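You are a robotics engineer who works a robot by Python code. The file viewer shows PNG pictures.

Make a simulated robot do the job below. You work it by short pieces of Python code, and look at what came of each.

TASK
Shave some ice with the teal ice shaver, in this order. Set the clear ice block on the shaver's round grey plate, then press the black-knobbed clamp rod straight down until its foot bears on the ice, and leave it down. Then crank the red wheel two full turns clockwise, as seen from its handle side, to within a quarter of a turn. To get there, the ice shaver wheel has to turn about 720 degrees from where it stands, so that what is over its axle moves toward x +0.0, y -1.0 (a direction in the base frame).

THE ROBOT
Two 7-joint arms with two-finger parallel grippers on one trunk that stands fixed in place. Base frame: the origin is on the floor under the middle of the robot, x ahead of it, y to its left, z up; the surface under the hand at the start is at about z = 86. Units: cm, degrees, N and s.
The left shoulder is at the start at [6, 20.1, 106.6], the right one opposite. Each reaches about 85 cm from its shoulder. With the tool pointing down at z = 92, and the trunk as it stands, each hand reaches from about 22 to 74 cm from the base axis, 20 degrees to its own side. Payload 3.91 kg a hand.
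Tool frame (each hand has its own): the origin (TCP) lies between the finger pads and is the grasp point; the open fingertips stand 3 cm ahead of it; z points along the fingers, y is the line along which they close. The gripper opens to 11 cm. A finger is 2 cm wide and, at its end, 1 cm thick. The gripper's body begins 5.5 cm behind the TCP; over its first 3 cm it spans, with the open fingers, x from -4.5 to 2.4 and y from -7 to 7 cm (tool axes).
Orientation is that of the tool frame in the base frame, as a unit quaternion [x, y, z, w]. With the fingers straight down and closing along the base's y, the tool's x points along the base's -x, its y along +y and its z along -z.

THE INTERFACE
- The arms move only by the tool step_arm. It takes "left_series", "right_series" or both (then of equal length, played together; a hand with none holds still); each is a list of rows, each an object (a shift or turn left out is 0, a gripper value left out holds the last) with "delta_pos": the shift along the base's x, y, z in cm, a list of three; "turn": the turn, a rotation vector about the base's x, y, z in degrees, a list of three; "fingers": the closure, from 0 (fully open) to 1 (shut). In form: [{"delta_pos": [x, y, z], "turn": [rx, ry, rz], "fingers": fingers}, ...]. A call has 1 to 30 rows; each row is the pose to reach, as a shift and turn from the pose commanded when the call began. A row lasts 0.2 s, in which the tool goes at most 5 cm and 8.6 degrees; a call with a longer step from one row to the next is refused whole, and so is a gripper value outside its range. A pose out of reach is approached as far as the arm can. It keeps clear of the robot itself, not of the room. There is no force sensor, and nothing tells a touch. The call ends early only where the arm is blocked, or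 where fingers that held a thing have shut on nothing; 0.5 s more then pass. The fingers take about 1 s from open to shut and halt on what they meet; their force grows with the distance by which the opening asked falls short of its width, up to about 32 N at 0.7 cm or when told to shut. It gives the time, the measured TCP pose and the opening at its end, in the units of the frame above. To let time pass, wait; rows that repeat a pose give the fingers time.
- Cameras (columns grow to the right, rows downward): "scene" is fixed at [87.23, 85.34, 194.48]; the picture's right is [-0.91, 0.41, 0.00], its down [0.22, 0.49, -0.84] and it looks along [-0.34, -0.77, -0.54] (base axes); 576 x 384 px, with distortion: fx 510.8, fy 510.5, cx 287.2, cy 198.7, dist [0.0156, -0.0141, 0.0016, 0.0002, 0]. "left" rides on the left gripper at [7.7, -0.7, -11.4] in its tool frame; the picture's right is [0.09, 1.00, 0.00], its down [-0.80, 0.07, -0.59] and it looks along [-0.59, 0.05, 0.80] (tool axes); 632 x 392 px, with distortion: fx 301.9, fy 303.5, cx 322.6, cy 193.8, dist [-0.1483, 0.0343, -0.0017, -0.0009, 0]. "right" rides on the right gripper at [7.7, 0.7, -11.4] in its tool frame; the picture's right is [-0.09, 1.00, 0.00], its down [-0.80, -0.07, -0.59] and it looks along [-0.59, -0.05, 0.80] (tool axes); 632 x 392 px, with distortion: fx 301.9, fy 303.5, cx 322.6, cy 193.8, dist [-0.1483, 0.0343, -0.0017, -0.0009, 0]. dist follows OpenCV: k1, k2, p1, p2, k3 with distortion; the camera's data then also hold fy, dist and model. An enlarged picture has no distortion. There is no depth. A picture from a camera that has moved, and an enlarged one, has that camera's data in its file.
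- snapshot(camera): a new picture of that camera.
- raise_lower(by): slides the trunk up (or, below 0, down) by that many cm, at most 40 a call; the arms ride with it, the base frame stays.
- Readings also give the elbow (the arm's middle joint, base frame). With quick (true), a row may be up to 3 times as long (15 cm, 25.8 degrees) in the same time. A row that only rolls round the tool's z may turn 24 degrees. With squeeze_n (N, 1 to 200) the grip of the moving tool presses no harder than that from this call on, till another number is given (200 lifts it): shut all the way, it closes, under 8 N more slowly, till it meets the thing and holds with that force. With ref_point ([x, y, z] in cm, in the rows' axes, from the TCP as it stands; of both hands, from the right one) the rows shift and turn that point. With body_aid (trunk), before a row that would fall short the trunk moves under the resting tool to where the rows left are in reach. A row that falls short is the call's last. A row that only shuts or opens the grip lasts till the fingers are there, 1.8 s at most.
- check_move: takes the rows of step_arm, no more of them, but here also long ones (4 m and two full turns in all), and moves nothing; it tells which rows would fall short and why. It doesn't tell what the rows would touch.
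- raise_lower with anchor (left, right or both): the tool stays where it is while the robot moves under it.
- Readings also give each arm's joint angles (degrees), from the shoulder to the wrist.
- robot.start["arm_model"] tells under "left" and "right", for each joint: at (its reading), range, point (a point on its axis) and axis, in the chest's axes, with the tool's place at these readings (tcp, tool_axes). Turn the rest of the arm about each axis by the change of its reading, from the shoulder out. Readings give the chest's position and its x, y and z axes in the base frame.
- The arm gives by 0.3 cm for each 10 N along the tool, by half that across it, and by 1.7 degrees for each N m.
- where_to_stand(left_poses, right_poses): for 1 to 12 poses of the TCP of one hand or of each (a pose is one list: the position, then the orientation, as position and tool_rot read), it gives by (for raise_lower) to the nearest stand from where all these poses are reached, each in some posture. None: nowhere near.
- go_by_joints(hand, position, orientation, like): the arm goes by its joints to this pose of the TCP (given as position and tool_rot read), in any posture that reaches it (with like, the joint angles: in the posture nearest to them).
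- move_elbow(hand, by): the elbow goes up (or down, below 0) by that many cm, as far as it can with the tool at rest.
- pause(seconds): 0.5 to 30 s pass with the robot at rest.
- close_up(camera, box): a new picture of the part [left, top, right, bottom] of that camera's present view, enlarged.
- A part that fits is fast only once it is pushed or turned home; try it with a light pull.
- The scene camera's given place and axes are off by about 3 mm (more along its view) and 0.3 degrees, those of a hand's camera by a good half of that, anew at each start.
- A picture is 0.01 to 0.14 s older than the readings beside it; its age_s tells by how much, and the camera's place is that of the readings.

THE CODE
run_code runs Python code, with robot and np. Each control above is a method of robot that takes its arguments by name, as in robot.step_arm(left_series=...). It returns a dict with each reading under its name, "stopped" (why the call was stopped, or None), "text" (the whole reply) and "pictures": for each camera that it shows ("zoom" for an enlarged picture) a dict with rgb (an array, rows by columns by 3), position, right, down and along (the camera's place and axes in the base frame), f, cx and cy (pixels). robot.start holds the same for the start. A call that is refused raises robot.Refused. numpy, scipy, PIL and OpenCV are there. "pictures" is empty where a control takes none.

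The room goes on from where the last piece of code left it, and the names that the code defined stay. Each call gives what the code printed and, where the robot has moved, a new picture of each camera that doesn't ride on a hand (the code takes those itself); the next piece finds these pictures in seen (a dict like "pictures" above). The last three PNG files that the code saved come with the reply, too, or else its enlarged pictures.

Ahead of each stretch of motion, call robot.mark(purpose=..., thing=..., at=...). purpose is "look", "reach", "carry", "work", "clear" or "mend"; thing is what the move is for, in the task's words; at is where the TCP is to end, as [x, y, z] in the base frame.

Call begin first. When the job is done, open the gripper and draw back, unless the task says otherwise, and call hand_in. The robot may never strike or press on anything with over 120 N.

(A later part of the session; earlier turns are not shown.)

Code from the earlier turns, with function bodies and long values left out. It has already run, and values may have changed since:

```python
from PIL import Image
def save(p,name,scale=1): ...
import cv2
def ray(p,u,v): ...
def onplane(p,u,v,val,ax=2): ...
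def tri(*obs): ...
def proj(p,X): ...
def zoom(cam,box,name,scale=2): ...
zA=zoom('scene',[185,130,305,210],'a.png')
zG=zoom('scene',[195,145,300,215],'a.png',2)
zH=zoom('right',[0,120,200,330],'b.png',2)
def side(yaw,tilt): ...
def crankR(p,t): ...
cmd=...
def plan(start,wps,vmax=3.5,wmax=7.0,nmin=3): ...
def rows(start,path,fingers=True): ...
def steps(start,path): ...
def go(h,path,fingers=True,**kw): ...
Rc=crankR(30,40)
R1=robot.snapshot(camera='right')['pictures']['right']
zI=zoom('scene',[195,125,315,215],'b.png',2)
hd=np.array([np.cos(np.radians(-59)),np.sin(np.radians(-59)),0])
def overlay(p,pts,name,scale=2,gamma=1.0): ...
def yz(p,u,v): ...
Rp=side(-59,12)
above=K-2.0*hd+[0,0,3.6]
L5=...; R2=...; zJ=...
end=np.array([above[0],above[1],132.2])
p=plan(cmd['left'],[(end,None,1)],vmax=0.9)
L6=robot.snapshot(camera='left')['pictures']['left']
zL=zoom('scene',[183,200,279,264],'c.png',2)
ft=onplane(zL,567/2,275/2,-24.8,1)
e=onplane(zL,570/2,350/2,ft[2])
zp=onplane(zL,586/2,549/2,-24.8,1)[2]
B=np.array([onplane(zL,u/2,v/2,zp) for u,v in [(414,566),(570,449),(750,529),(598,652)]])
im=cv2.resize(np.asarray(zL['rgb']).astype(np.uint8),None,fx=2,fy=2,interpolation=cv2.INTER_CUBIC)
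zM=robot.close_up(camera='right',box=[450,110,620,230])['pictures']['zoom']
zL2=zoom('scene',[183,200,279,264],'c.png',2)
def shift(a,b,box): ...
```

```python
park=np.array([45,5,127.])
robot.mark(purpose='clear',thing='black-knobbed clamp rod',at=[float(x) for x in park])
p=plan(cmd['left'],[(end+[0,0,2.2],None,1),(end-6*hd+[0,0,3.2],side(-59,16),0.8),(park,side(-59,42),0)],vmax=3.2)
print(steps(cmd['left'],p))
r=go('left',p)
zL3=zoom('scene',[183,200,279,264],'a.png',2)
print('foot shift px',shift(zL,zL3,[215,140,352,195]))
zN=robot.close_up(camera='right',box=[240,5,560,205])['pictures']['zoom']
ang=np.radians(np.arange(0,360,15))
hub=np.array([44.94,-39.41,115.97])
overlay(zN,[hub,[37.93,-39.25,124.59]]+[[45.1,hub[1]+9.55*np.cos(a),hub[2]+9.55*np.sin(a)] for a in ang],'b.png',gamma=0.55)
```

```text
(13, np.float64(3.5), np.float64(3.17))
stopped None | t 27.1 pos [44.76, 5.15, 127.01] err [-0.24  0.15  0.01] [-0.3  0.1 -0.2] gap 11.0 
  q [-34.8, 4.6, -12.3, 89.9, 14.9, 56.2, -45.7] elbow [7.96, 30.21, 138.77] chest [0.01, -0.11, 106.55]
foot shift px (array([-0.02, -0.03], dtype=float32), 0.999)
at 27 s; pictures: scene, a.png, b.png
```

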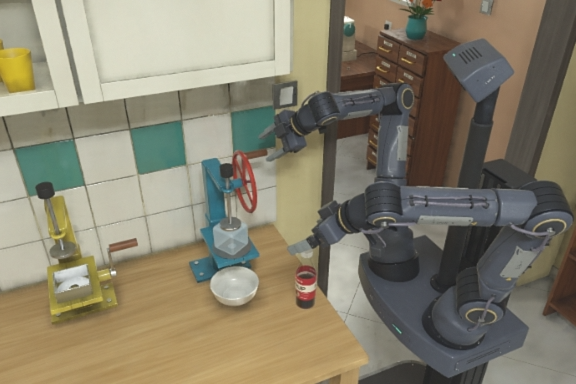

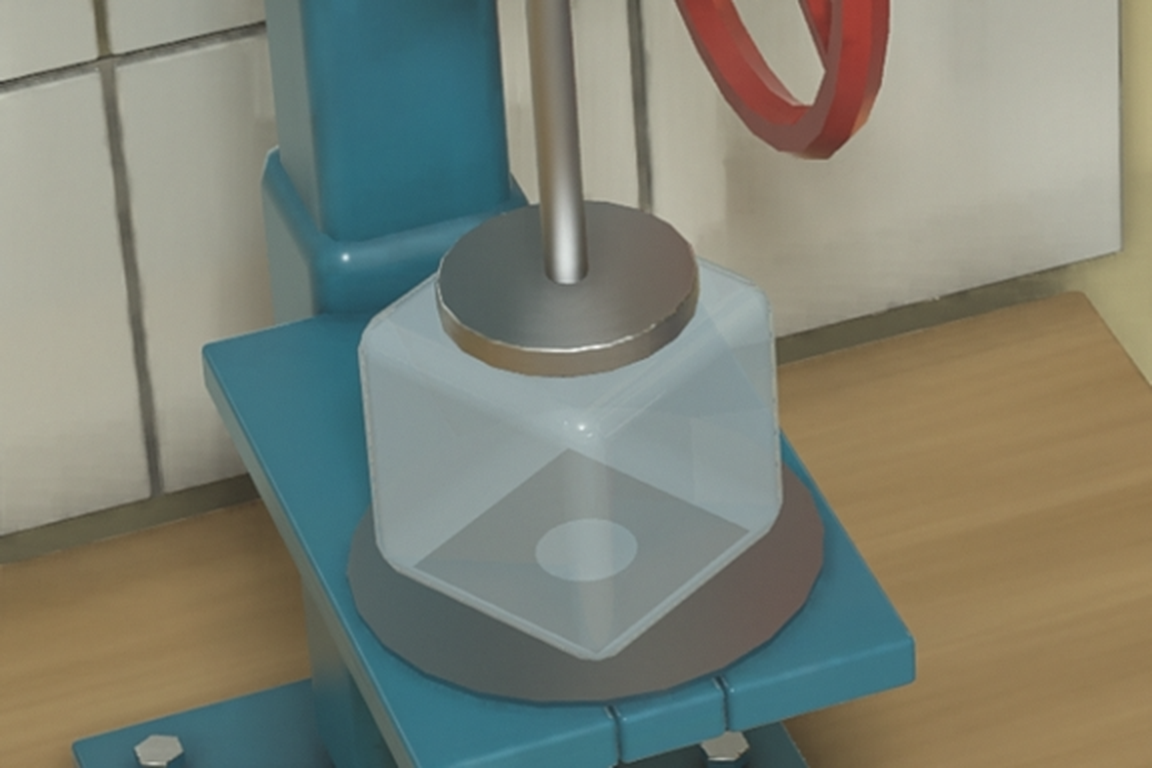

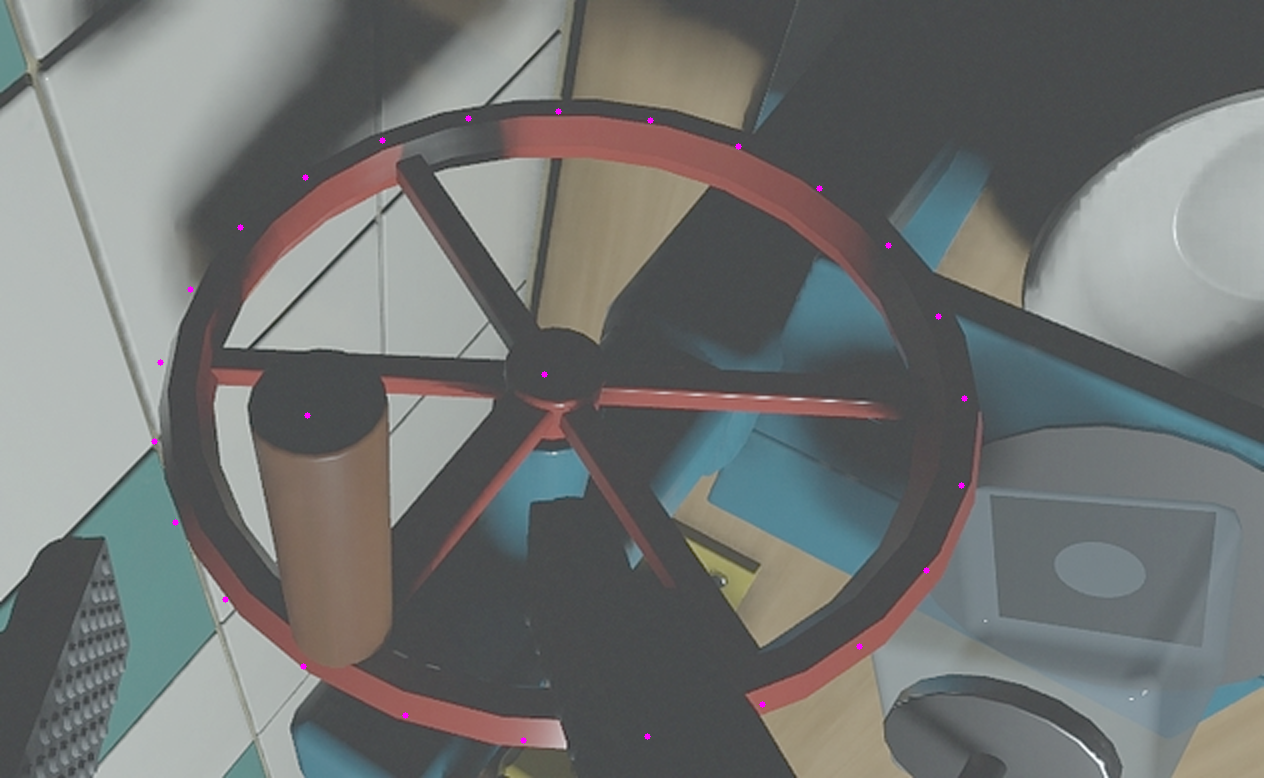

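```python
print(zN['position'],R1['position'],R2['position'])
print('hub',tri((zG,553/2,404/2),(zN,553/2,367/2)),tri((zH,369/2,265/2),(zN,553/2,367/2)))
print('handle end',tri((zI,676/2,229/2),(zN,318/2,404/2)))
pts=[(168,440),(178,340),(215,255),(280,190),(370,140),(470,108),(570,99),(660,105),(750,133),(960,320),(977,410),(968,500),(930,585),(860,650),(765,697),(560,719),(440,699),(240,585),(190,515)]
for x in (45.0,45.2,45.4):
    P=np.array([onplane(zN,u/2,v/2,x,0) for u,v in pts])
    A=np.c_[2*P[:,1],2*P[:,2],np.ones(len(P))];b=P[:,1]**2+P[:,2]**2
    c=np.linalg.lstsq(A,b,rcond=None)[0];R=np.sqrt(c[2]+c[0]**2+c[1]**2)
    print(x,c[:2].round(2),R.round(2),(np.hypot(P[:,1]-c[0],P[:,2]-c[1])-R).round(1))
for x in (37.7,37.9,38.1): print(x,onplane(zN,318/2,404/2,x,0).round(2),np.linalg.norm(onplane(zN,249/2,408/2,x,0)-onplane(zN,387/2,400/2,x,0)).round(2))
zO=robot.close_up(camera='left',box=[60,130,300,290])['pictures']['zoom']
overlay(zO,[hub,[37.93,-39.25,124.59],[44,-39.25,124.59]],'a.png')
```

```text
[ 25.43 -31.79 132.54] [ 25.61 -31.82 132.66] [ 25.54 -31.78 132.55]
hub (array([ 44.9 , -39.39, 115.84]), [0.12, 0.12]) (array([ 44.82, -39.33, 115.98]), [0.16, 0.16])
handle end (array([ 37.89, -39.26, 124.47]), [0.13, 0.13])
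45.0 [-39.31 115.5 ] 9.56 [ 0.1 -0.   0.1  0.  -0.1 -0.  -0.   0.1 -0.  -0.  -0.1 -0.   0.1  0.1
  0.1 -0.1 -0.1  0.   0.1]
45.2 [-39.39 115.33] 9.66 [ 0.1 -0.   0.1  0.  -0.1 -0.  -0.   0.1 -0.  -0.  -0.1 -0.   0.1  0.1
  0.1 -0.1 -0.1  0.   0.1]
45.4 [-39.46 115.15] 9.75 [ 0.1 -0.   0.1  0.  -0.1 -0.  -0.   0.1 -0.  -0.  -0.1 -0.   0.1  0.1
  0.1 -0.1 -0.1  0.   0.1]
37.7 [ 37.7  -39.1  124.48] 2.11
37.9 [ 37.9  -39.22 124.34] 2.14
38.1 [ 38.1  -39.34 124.21] 2.18
at 27 s; pictures: a.png
```

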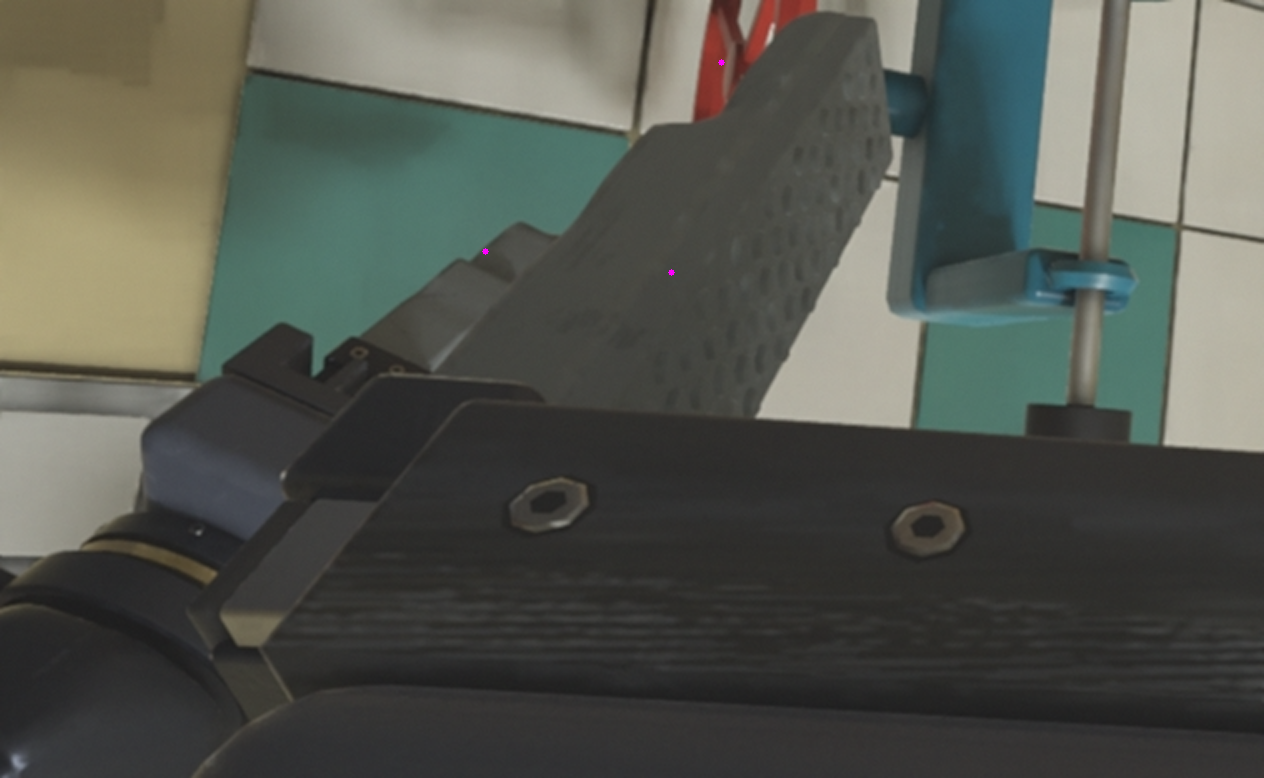

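```python
C=np.array([41.0,-39.28,115.85]);Rad=8.65
H0=C+[0,0,Rad]
robot.mark(purpose='reach',thing="red wheel's handle",at=[float(x) for x in H0])
p=plan(cmd['right'],[(H0,Rc,0.6)],vmax=1.8)+[[H0,Rc,1.0]]
r=go('right',p,squeeze_n=22)
zP=robot.close_up(camera='right',box=[220,0,632,260])['pictures']['zoom']
overlay(zP,[[44.9,-39.35,115.8],[37.9,-39.3,124.45]]+[[44.95,-39.33+9.55*np.cos(a),115.8+9.55*np.sin(a)] for a in ang],'a.png',gamma=0.55)
zQ=zoom('scene',[195,125,315,215],'b.png',2)
```

```text
stopped None | t 30.5 pos [40.71, -39.28, 124.5] err [-0.29  0.    0.  ] [ 0.  -0.1  0.1] gap 2.18 
  q [-16.2, -11.1, -6.3, 102.7, -64.3, 68.0, 7.1] elbow [-0.35, -33.24, 137.07] chest [0.0, -0.11, 106.55]
at 31 s; pictures: scene, a.png, b.png
```

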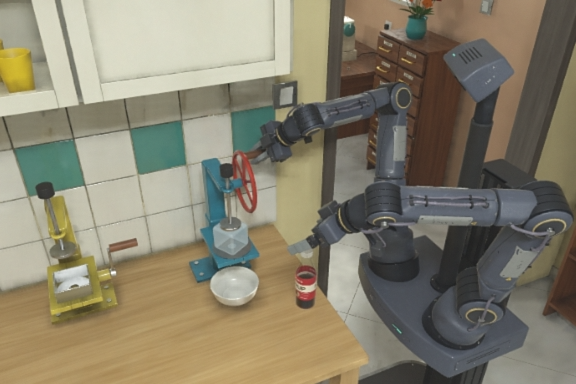

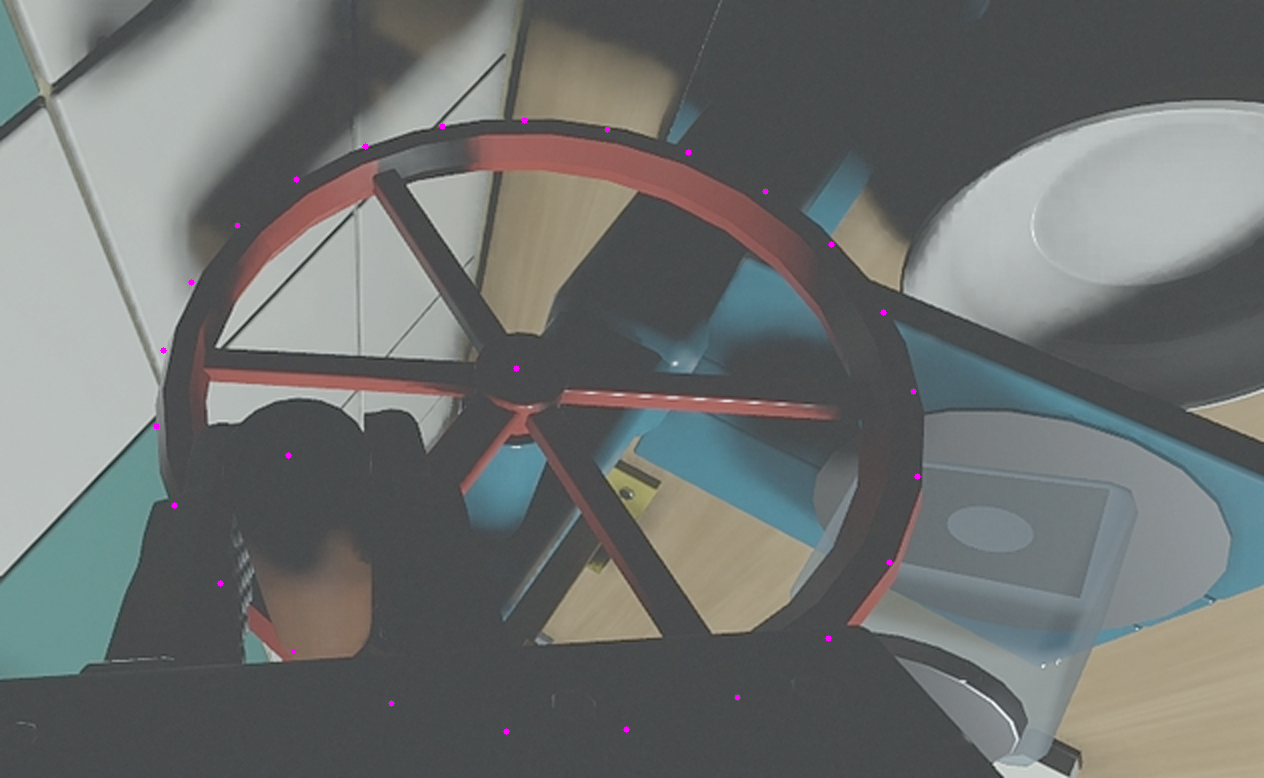

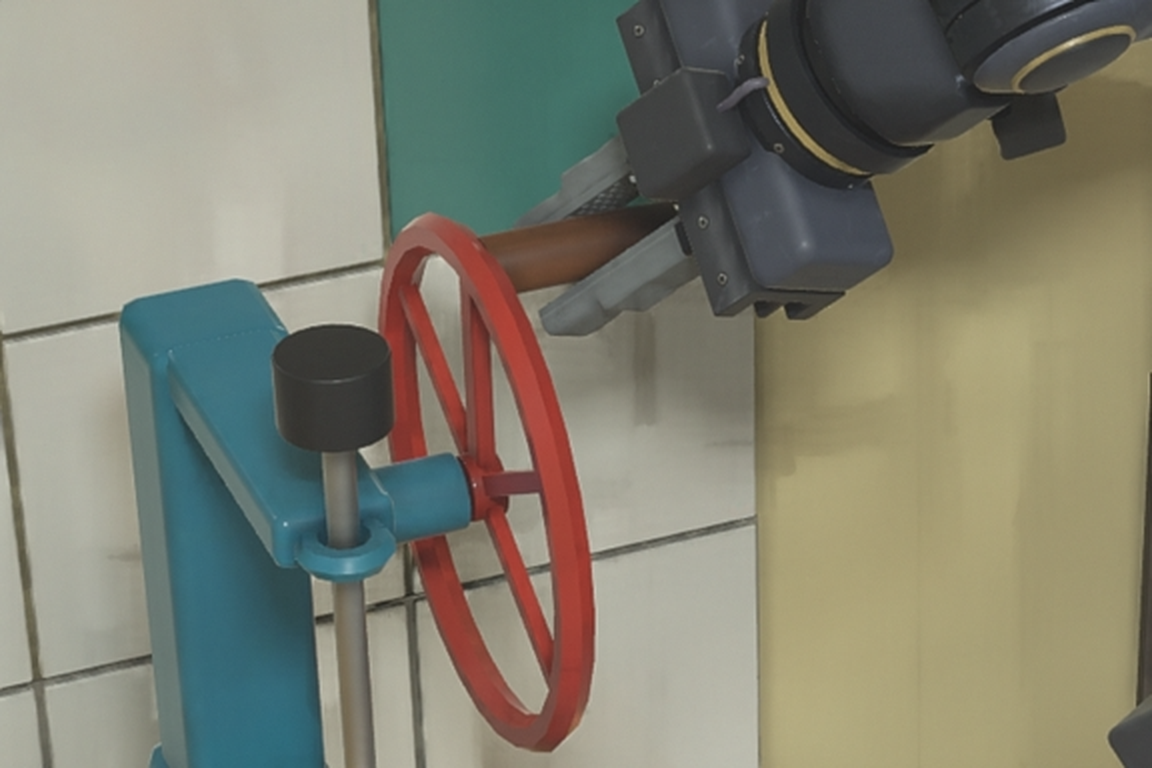

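```python
def arc(a0,a1,n):
    v=np.minimum(1,np.minimum(np.arange(1,n+1),np.arange(n,0,-1))/2.0);s=np.cumsum(v)/v.sum()
    return [[C+Rad*np.array([0,-np.sin(a),np.cos(a)]),Rc,1.0] for a in np.radians(a0+(a1-a0)*s)]
def look(a):
    z=robot.snapshot(camera='right')['pictures']['right']
    hp=np.array([37.9,-39.33-Rad*np.sin(np.radians(a)),115.8+Rad*np.cos(np.radians(a))])
    overlay(z,[[44.9,-39.35,115.8],hp],'a.png',gamma=0.6)
    s=robot.close_up(camera='scene',box=[150,125,390,285])['pictures']['zoom'];overlay(s,[hp+[6,0,0]],'b.png')
    return z,s
robot.mark(purpose='work',thing='red wheel',at=[float(x) for x in H0])
r=go('right',arc(0,120,12))
v120=look(120)
```

```text
stopped None | t 33.3 pos [40.79, -47.98, 111.36] err [-0.21 -1.21 -0.16] [ 0.9  0.1 -0.1] gap 2.19 
  q [-4.7, -6.4, -22.3, 115.6, -75.1, 37.0, 15.0] elbow [2.46, -32.26, 138.07] chest [0.13, -0.36, 106.64]
at 33 s; pictures: scene, a.png, b.png
```

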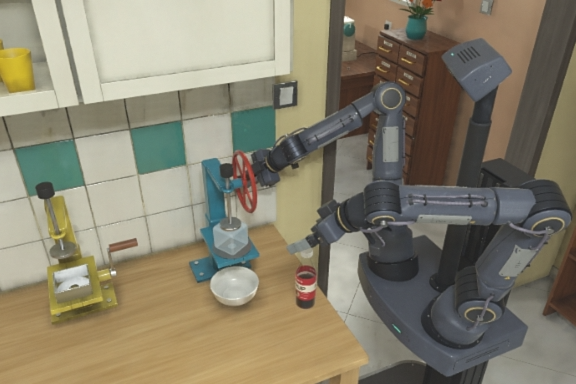

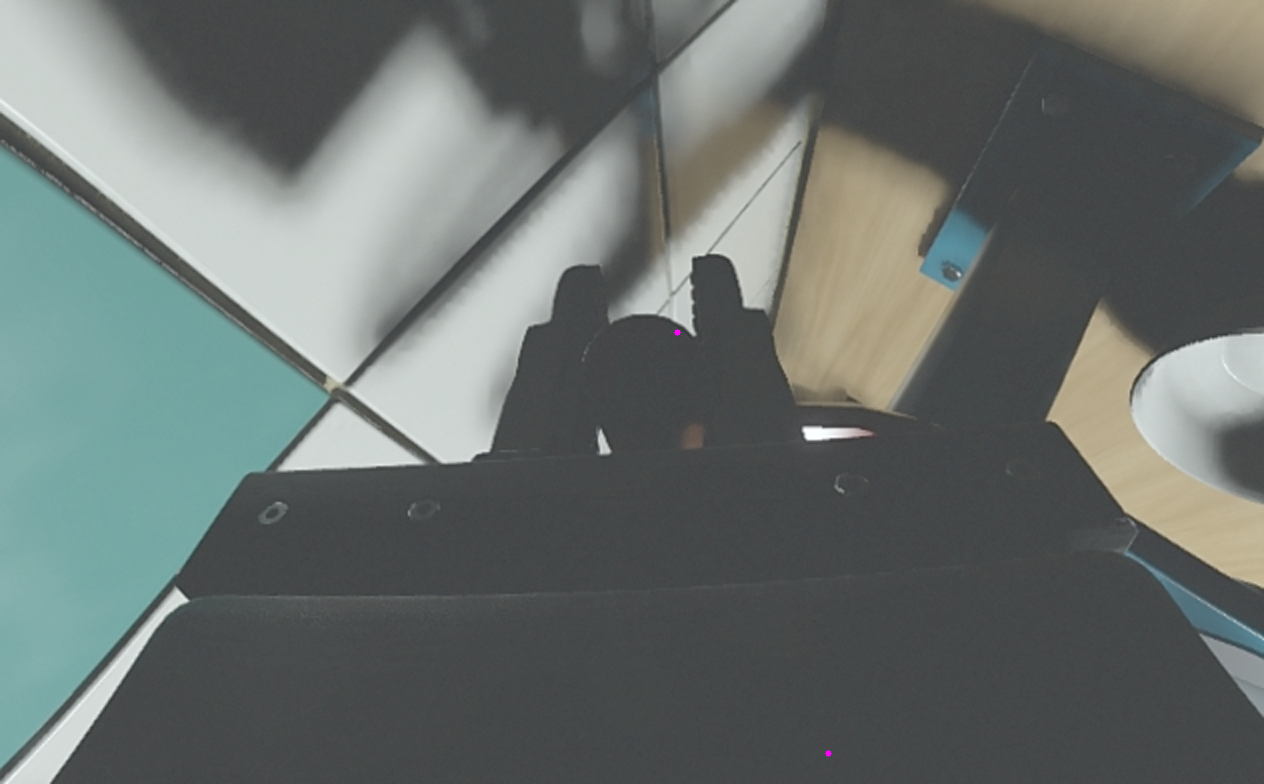

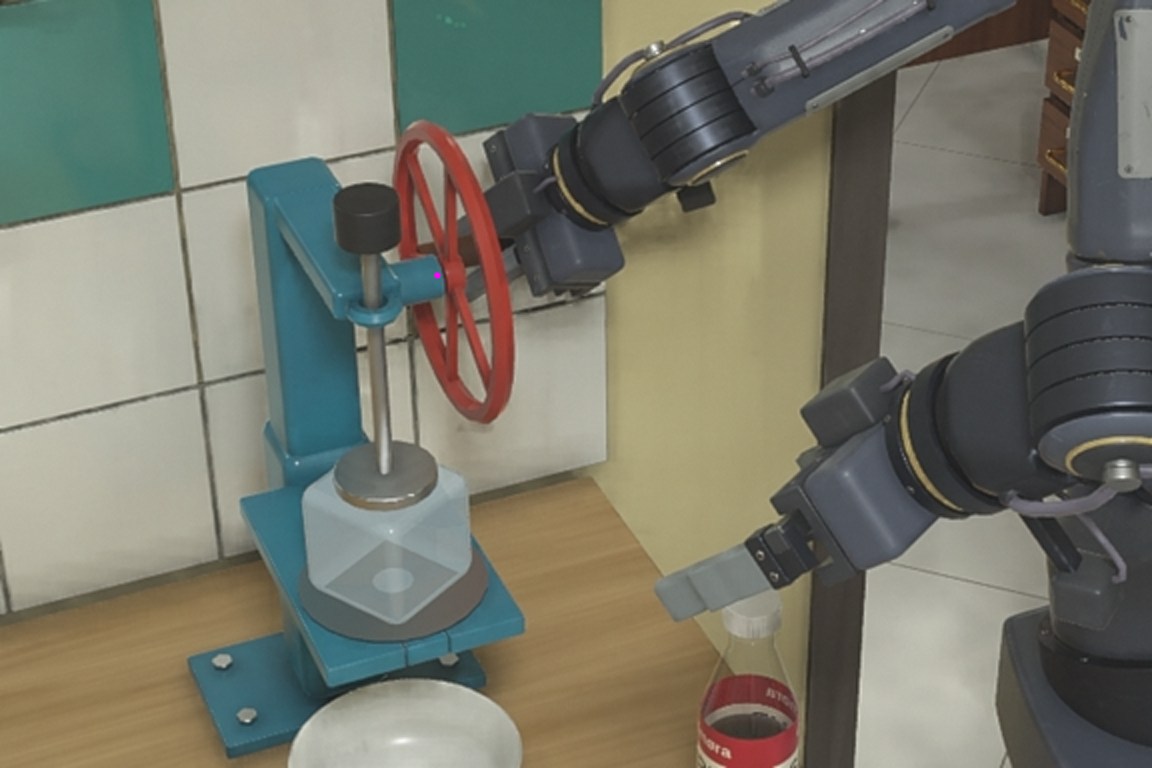

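```python
zP2=robot.close_up(camera='right',box=[220,0,632,260])['pictures']['zoom']
zP3=robot.close_up(camera='right',box=[262,145,382,235])['pictures']['zoom']
def stretch(a,lo=1,hi=70):
    a=cv2.GaussianBlur(np.asarray(a).astype(np.float32),(0,0),1.2);l,h=np.percentile(a,[lo,hi]);return np.clip((a-l)/(h-l+1e-6)*200,0,255).astype(np.uint8)
A=cv2.resize(stretch(zP['rgb'][180:340,90:220]),None,fx=4,fy=4);Bq=cv2.resize(stretch(zP2['rgb'][180:340,90:220],hi=60),None,fx=4,fy=4)
Image.fromarray(np.hstack([A,Bq])).save('a.png')
Image.fromarray(cv2.resize(stretch(zP3['rgb']),None,fx=1.5,fy=1.5)).save('b.png')
zQ2=robot.close_up(camera='scene',box=[205,145,301,215])['pictures']['zoom']
sp=[[45.5,-39.35-rr*np.sin(np.radians(114+72*k)),115.9+rr*np.cos(np.radians(114+72*k))] for k in range(5) for rr in (3,5,7)]
overlay(zQ2,sp,'c.png')
```

```text
at 33 s; pictures: a.png, b.png, c.png
```

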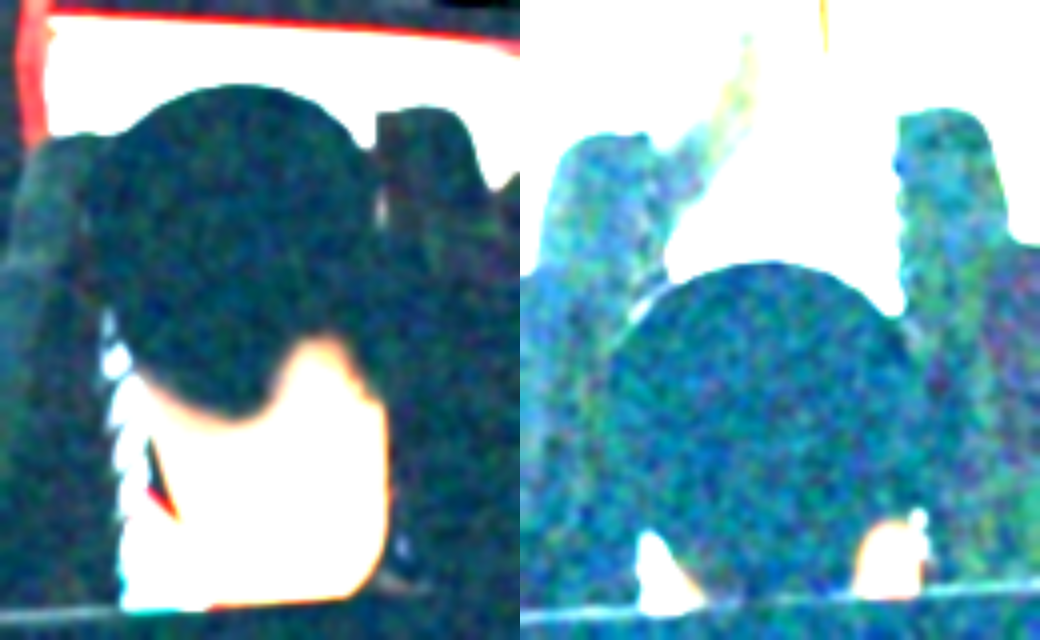

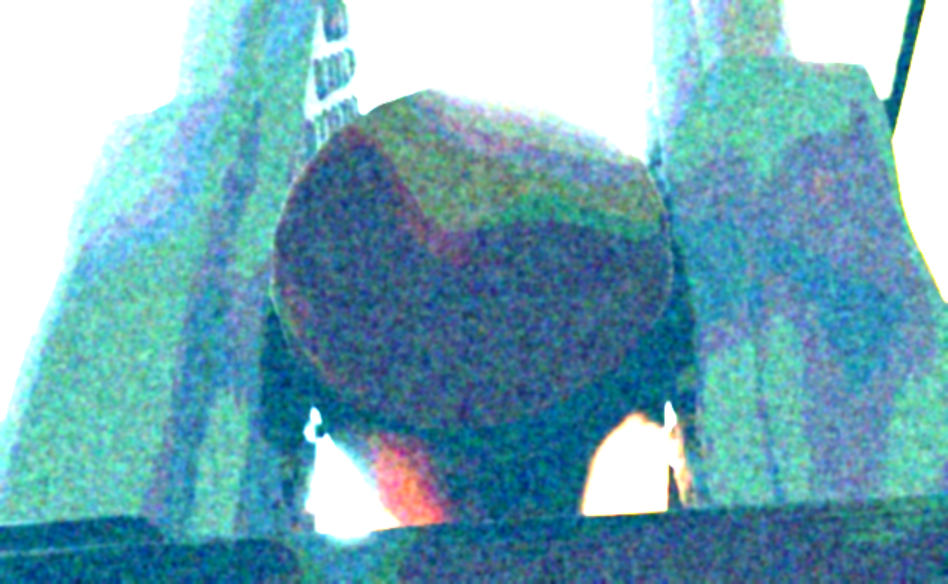

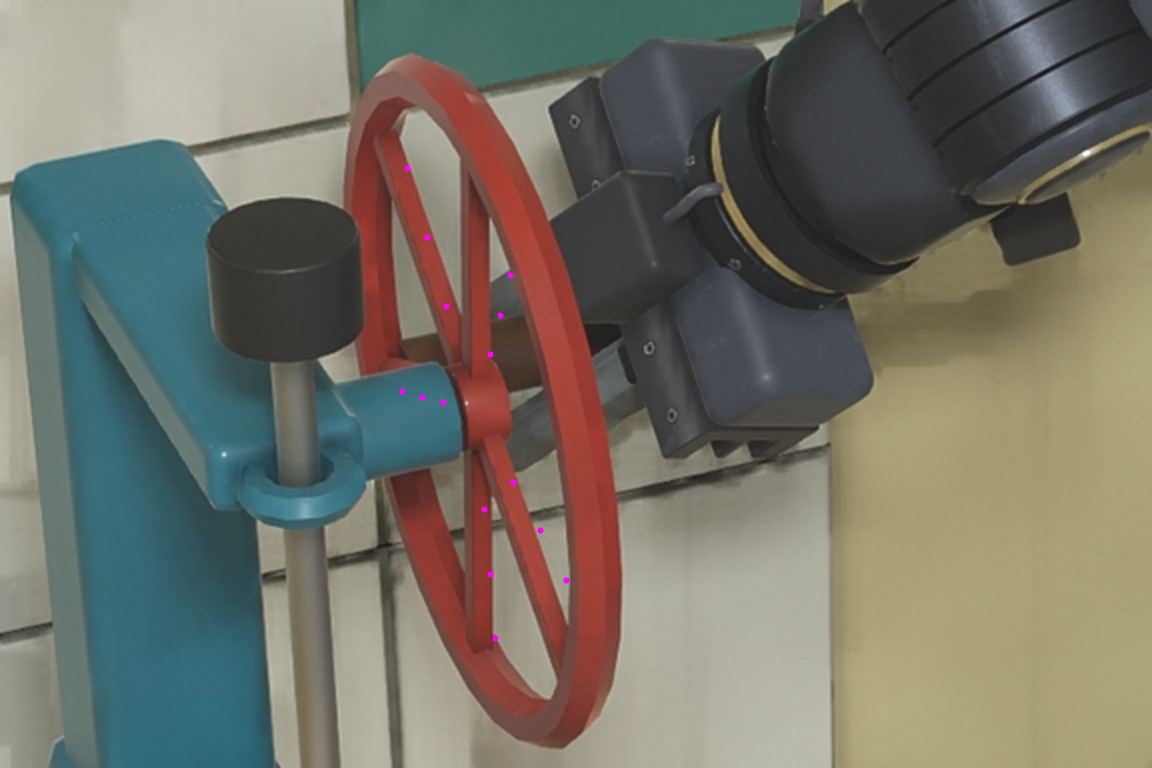

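```python
yt=Rc.apply([0,1,0])[1:];nn=np.array([-0.643,-0.766])
def handle_off(z,u,v,tcp):
    h=onplane(z,u,v,37.9,0);rel=h[1:]-np.array(tcp)[1:]
    return h.round(2),'depth',round(-rel@nn,2),'side',round(rel@yt,2),'angle',round(np.degrees(np.arctan2(-(h[1]+39.33),h[2]-115.75))%360,1),'radius',round(np.hypot(h[1]+39.33,h[2]-115.75),2)
print(handle_off(zP,298/2,457/2,[40.71,-39.28,124.5]))
print(handle_off(zP3,472/1.5,259/1.5,r['right_position']))
print('hub seen',onplane(zP,521/2,369/2,44.9,0).round(2))
from scipy.optimize import least_squares
rr=1.08;Cc=C[1:];Kmat=55*np.outer(yt,yt)+34*np.outer(nn,nn);Ci=np.linalg.inv(Kmat)
e_=lambda t:np.array([-np.sin(t),np.cos(t)]);tau=lambda t:np.array([-np.cos(t),-np.sin(t)])
def sim(P,th,d,mu,T,N0=22):
    out=[];dth=np.radians(0.1)
    for p in P:
        for it in range(400):
            t2=th+dth
            def F(dd): return Kmat@(p-(Cc+Rad*e_(t2)+dd*nn))
            g=lambda dd:F(dd)@(nn+mu*yt)
            d2=np.clip(d+g(d)/34,d-rr*dth,d+rr*dth);f=F(d2);Fn=f@yt;Ft=f@nn
            NA,NB=(N0+Fn/2,N0-Fn/2) if abs(Fn)<2*N0 else (max(Fn,0),max(-Fn,0))
            tq=rr*min(2*mu*NB-Ft,2*mu*NA+Ft)
            if Rad*f@tau(t2)>T+tq: th,d=t2,d2
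            else: break
        err=Cc+Rad*e_(th)+d*nn-p
        out.append([np.degrees(th),d,*err,np.linalg.norm(Kmat@err)])
    return np.array(out)
P=[Cc+Rad*e_(a) for a in np.radians(np.arange(0,120.1,1))]
for mu in (0.6,1.0,1.5,2.0):
    for T in (20,60,120):
        o=sim(P,0,0,mu,T);print(mu,T,o[-1].round(2),'peak',o[:,4].max().round())
```

```text
(array([ 37.9 , -39.16, 124.4 ]), 'depth', np.float64(-0.01), 'side', np.float64(0.16), 'angle', np.float64(358.9), 'radius', np.float64(8.65))
(array([ 37.9 , -46.87, 112.42]), 'depth', np.float64(1.53), 'side', np.float64(0.17), 'angle', np.float64(113.9), 'radius', np.float64(8.24))
hub seen [ 44.9  -39.22 115.76]
0.6 20 [118.1    0.9   -0.72  -0.44  30.82] peak 43.0
0.6 60 [117.     1.16  -0.96  -0.49  40.96] peak 52.0
0.6 120 [115.4    1.46  -1.26  -0.5   53.9 ] peak 63.0
1.0 20 [116.9    1.38  -1.11  -0.65  47.69] peak 53.0
1.0 60 [115.7    1.6   -1.33  -0.65  56.71] peak 60.0
1.0 120 [114.     1.81  -1.57  -0.58  67.47] peak 67.0
1.5 20 [115.6    1.67  -1.38  -0.69  58.98] peak 59.0
1.5 60 [115.1    1.67  -1.41  -0.62  60.3 ] peak 60.0
1.5 120 [114.4    1.62  -1.43  -0.49  61.41] peak 61.0
2.0 20 [115.8    1.57  -1.3   -0.64  55.55] peak 56.0
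2.0 60 [115.3    1.52  -1.31  -0.54  55.91] peak 56.0
2.0 120 [114.7    1.45  -1.3   -0.4   56.23] peak 56.0
at 33 s; pictures: none, as the robot has not moved
```

```python
def dff(a_start,d_start,a_end,a0,k):
    a=np.arange(a_start,a_end+0.01,0.5);rate=rr*np.clip(k*np.sin(np.radians(a-a0)),-1,1)
    return a,d_start+np.r_[0,np.cumsum((rate[1:]+rate[:-1])/2)]*np.radians(0.5)
for a0 in (-5,5,15):
    for k in (1.5,3):
        a,d=dff(115,1.5,500,a0,k)
        P=[Cc+Rad*e_(np.radians(x))+y*nn for x,y in zip(a[::4],d[::4])]
        res=[]
        for mu,T in((0.6,100),(1.0,50),(1.8,80)):
            o=sim(P,np.radians(115),1.5,mu,T);res.append((float(o[:,4].max().round()),float(o[:,1].min().round(1)),float(o[:,1].max().round(1))))
        print(a0,k,'ff range',d.min().round(1),d.max().round(1),res)
```

```text
-5 1.5 ff range -0.4 2.3 [(17.0, -0.5, 2.4), (13.0, -0.6, 2.5), (21.0, -0.7, 2.7)]
-5 3 ff range -0.6 2.4 [(16.0, -0.7, 2.5), (12.0, -0.7, 2.6), (22.0, -0.7, 2.8)]
5 1.5 ff range -0.2 2.4 [(20.0, -0.3, 2.5), (13.0, -0.4, 2.6), (20.0, -0.5, 2.8)]
5 3 ff range -0.4 2.6 [(16.0, -0.4, 2.7), (12.0, -0.5, 2.8), (20.0, -0.5, 2.9)]
15 1.5 ff range -0.0 2.6 [(24.0, -0.0, 2.6), (16.0, -0.1, 2.7), (20.0, -0.3, 2.9)]
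15 3 ff range -0.2 2.8 [(19.0, -0.2, 2.8), (12.0, -0.3, 2.9), (20.0, -0.3, 3.1)]
at 33 s; pictures: none, as the robot has not moved
```

```python
aa,dd=dff(115,1.5,730,0,2.5)
def arc2(a0,a1,n):
    v=np.minimum(1,np.minimum(np.arange(1,n+1),np.arange(n,0,-1))/2.0);s=np.cumsum(v)/v.sum()
    return [[np.r_[C[0],Cc+Rad*e_(np.radians(a))+np.interp(a,aa,dd)*nn],Rc,1.0] for a in a0+(a1-a0)*s]
r=go('right',arc2(116,300,17))
print('expected depth',np.interp(300,aa,dd).round(2))
v300=look(300)
zP3=robot.close_up(camera='right',box=[262,125,382,215])['pictures']['zoom']
Image.fromarray(cv2.resize(stretch(zP3['rgb'],hi=80),None,fx=1.5,fy=1.5)).save('c.png')
```

```text
stopped None | t 37.2 pos [40.7, -32.17, 119.13] err [-0.3  -0.08 -0.69] [ 0.1  0.4 -0.3] gap 2.18 
  q [-21.3, -6.9, -1.9, 113.0, -68.0, 71.0, 25.1] elbow [2.29, -33.12, 137.83] chest [0.03, -0.09, 106.71]
expected depth 0.46
at 37 s; pictures: scene, a.png, b.png, c.png
```

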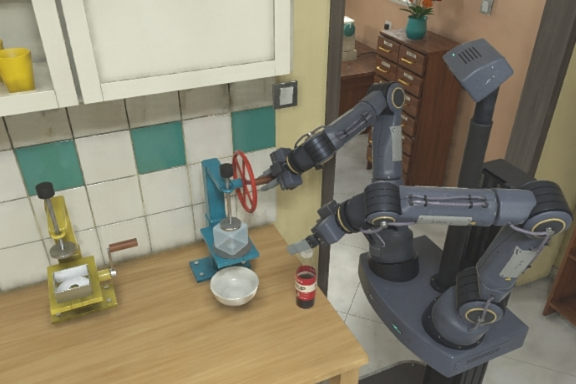

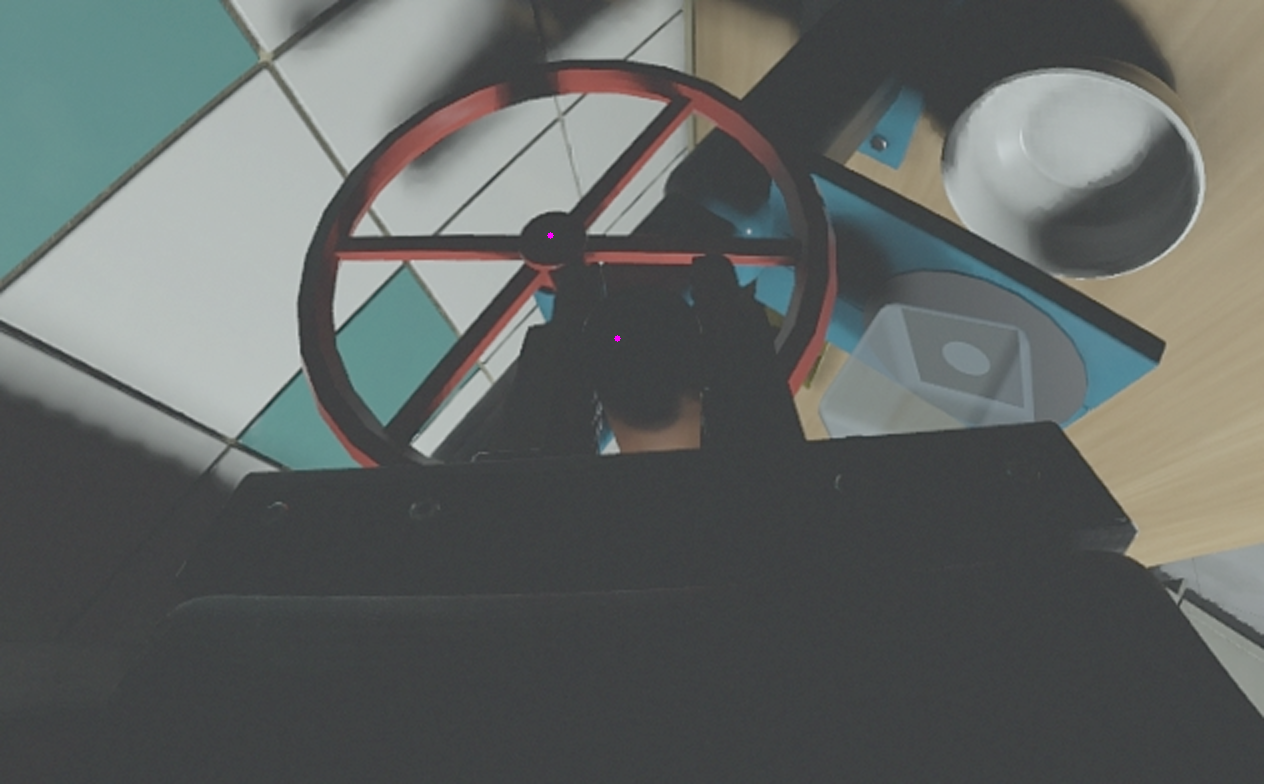

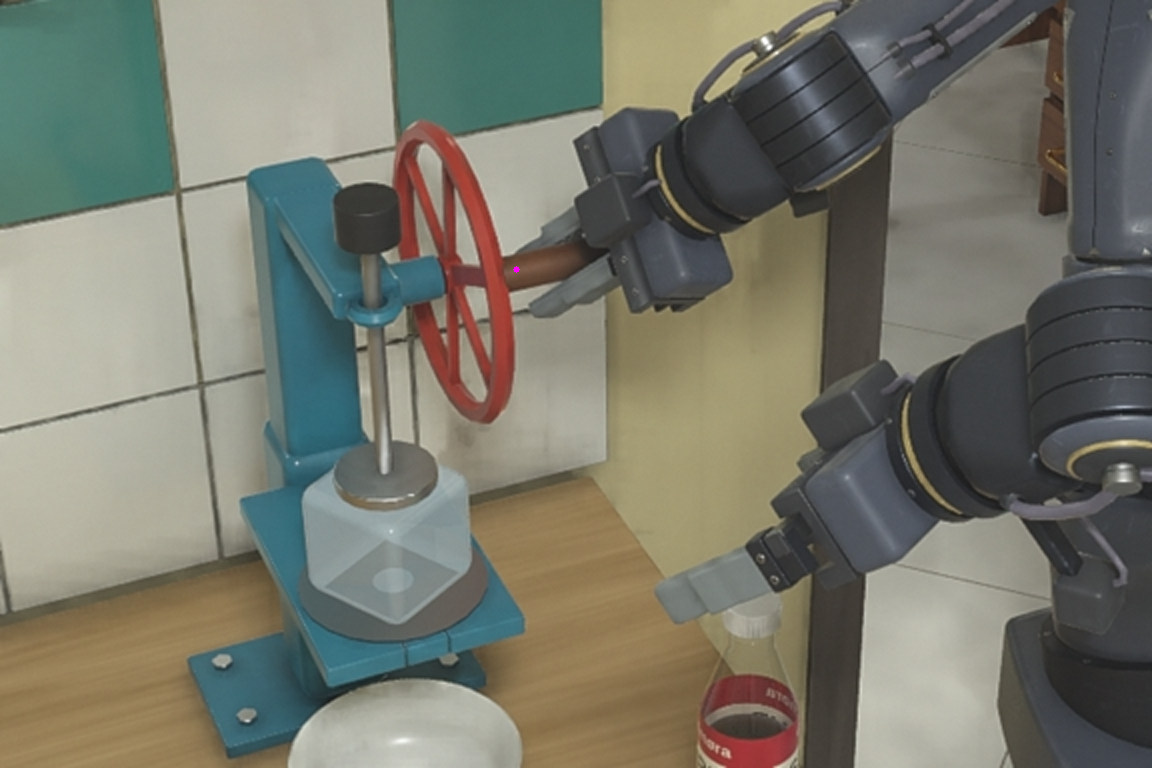

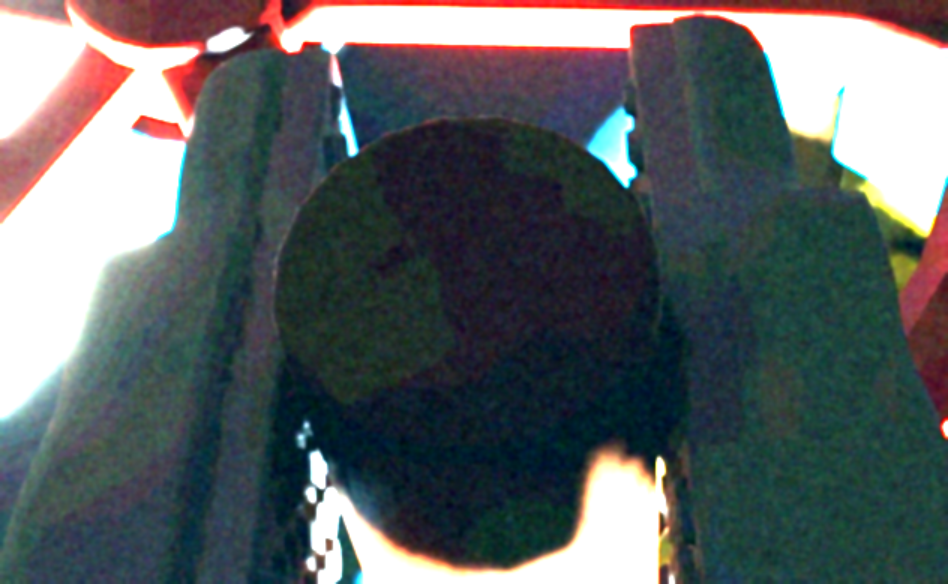

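```python
print(handle_off(zP3,468/1.5,285/1.5,r['right_position']))
r=go('right',arc2(300,540,21))
print('expected depth',np.interp(540,aa,dd).round(2))
v540=look(540)
zP3=robot.close_up(camera='right',box=[262,155,382,245])['pictures']['zoom']
Image.fromarray(cv2.resize(stretch(zP3['rgb'],hi=70),None,fx=1.5,fy=1.5)).save('c.png')
```

```text
(array([ 37.9 , -31.48, 119.84]), 'depth', np.float64(0.99), 'side', np.float64(0.07), 'angle', np.float64(297.5), 'radius', np.float64(8.85))
stopped None | t 41.9 pos [40.76, -41.63, 105.55] err [-0.24 -0.74  0.27] [ 0.7 -0.  -0. ] gap 2.16 
  q [-11.4, -0.4, -22.8, 126.5, -92.1, 39.3, 42.6] elbow [5.68, -31.76, 138.31] chest [0.09, -0.29, 106.56]
expected depth 2.51
at 42 s; pictures: scene, a.png, b.png, c.png
```

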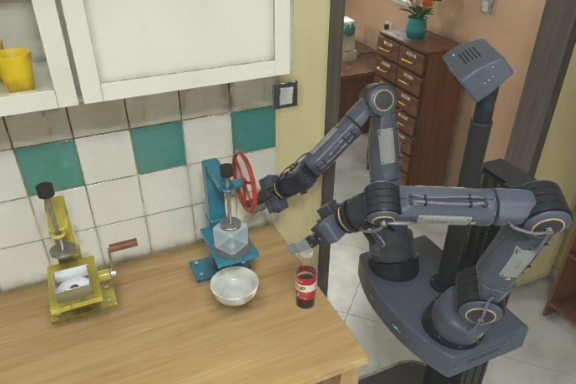

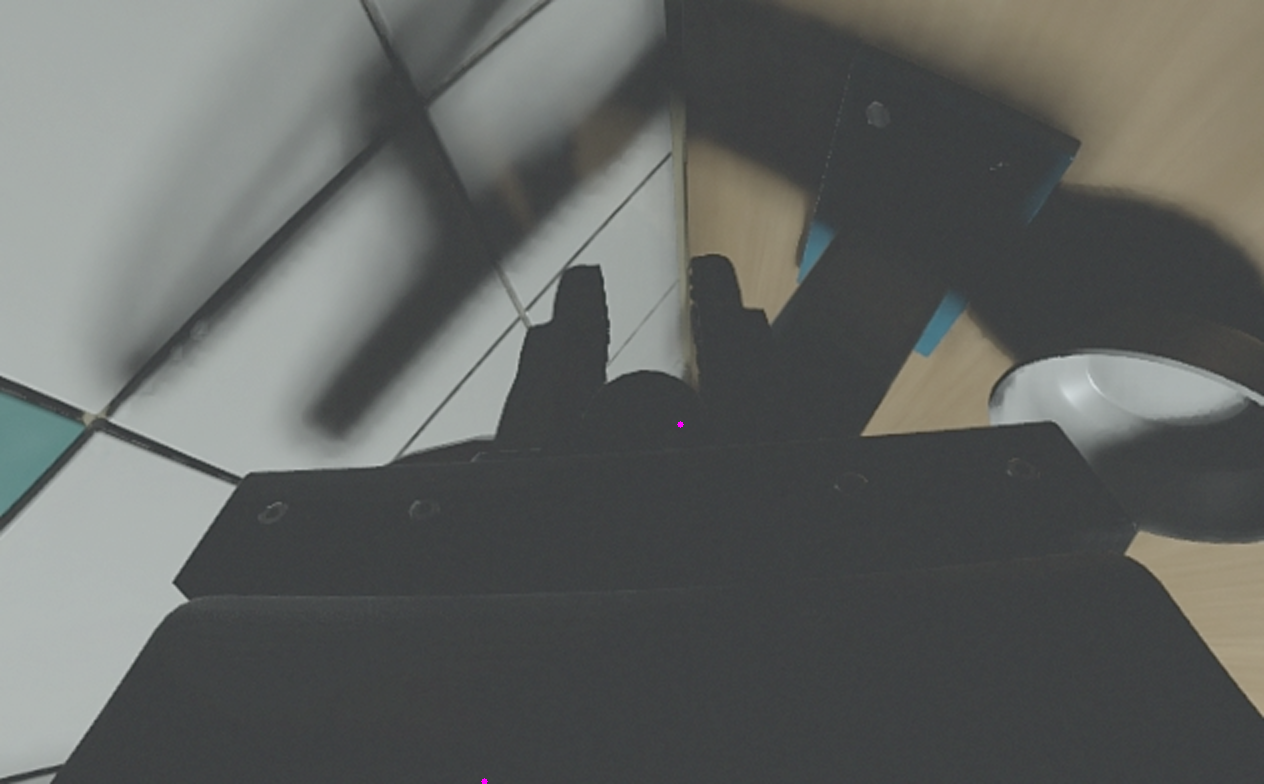

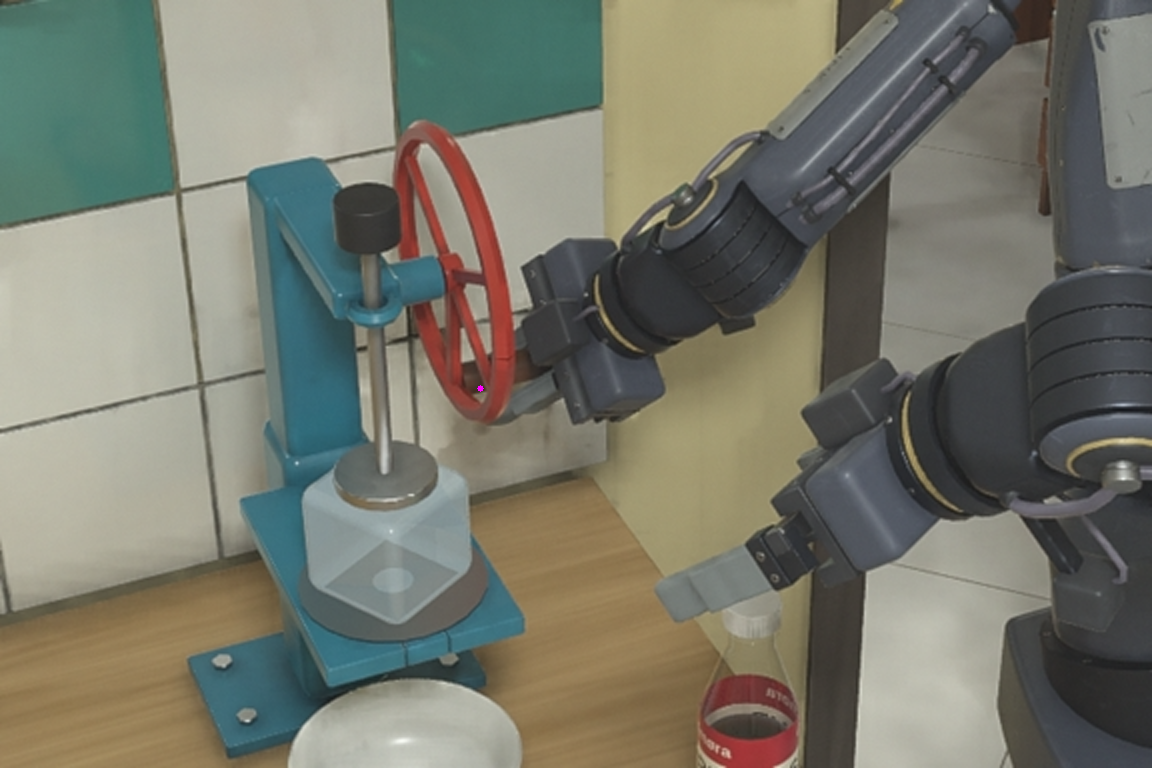

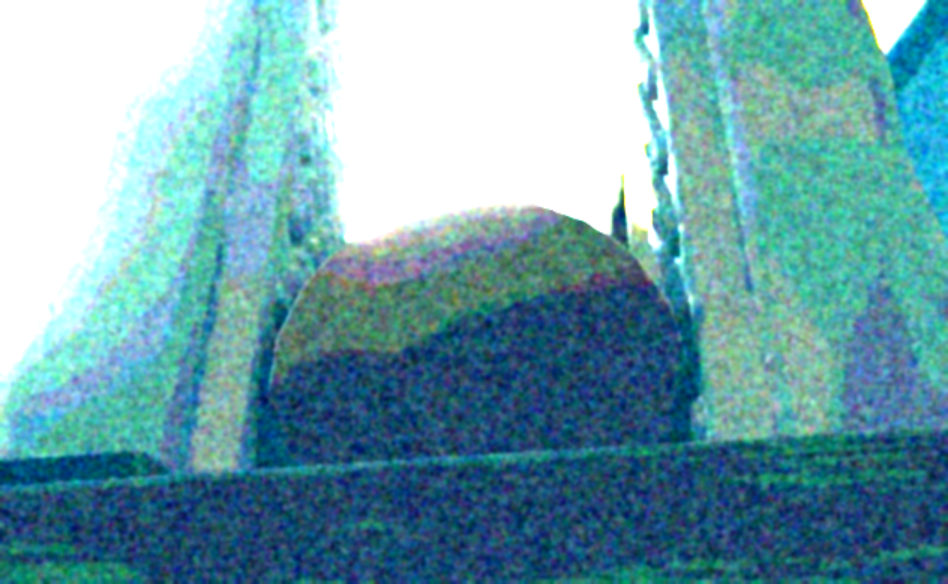

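```python
r=go('right',arc2(540,725,17))
v720=look(720)
zQ3=zoom('scene',[195,125,315,215],'c.png',2)
```

```text
stopped None | t 45.7 pos [40.74, -38.93, 124.82] err [-0.26  0.82  0.02] [0.7 0.1 0.1] gap 2.21 
  q [-26.0, -11.4, -14.2, 101.8, -65.1, 70.3, 7.2] elbow [-0.11, -34.05, 136.85] chest [0.14, 0.24, 106.55]
at 46 s; pictures: scene, a.png, b.png, c.png
```

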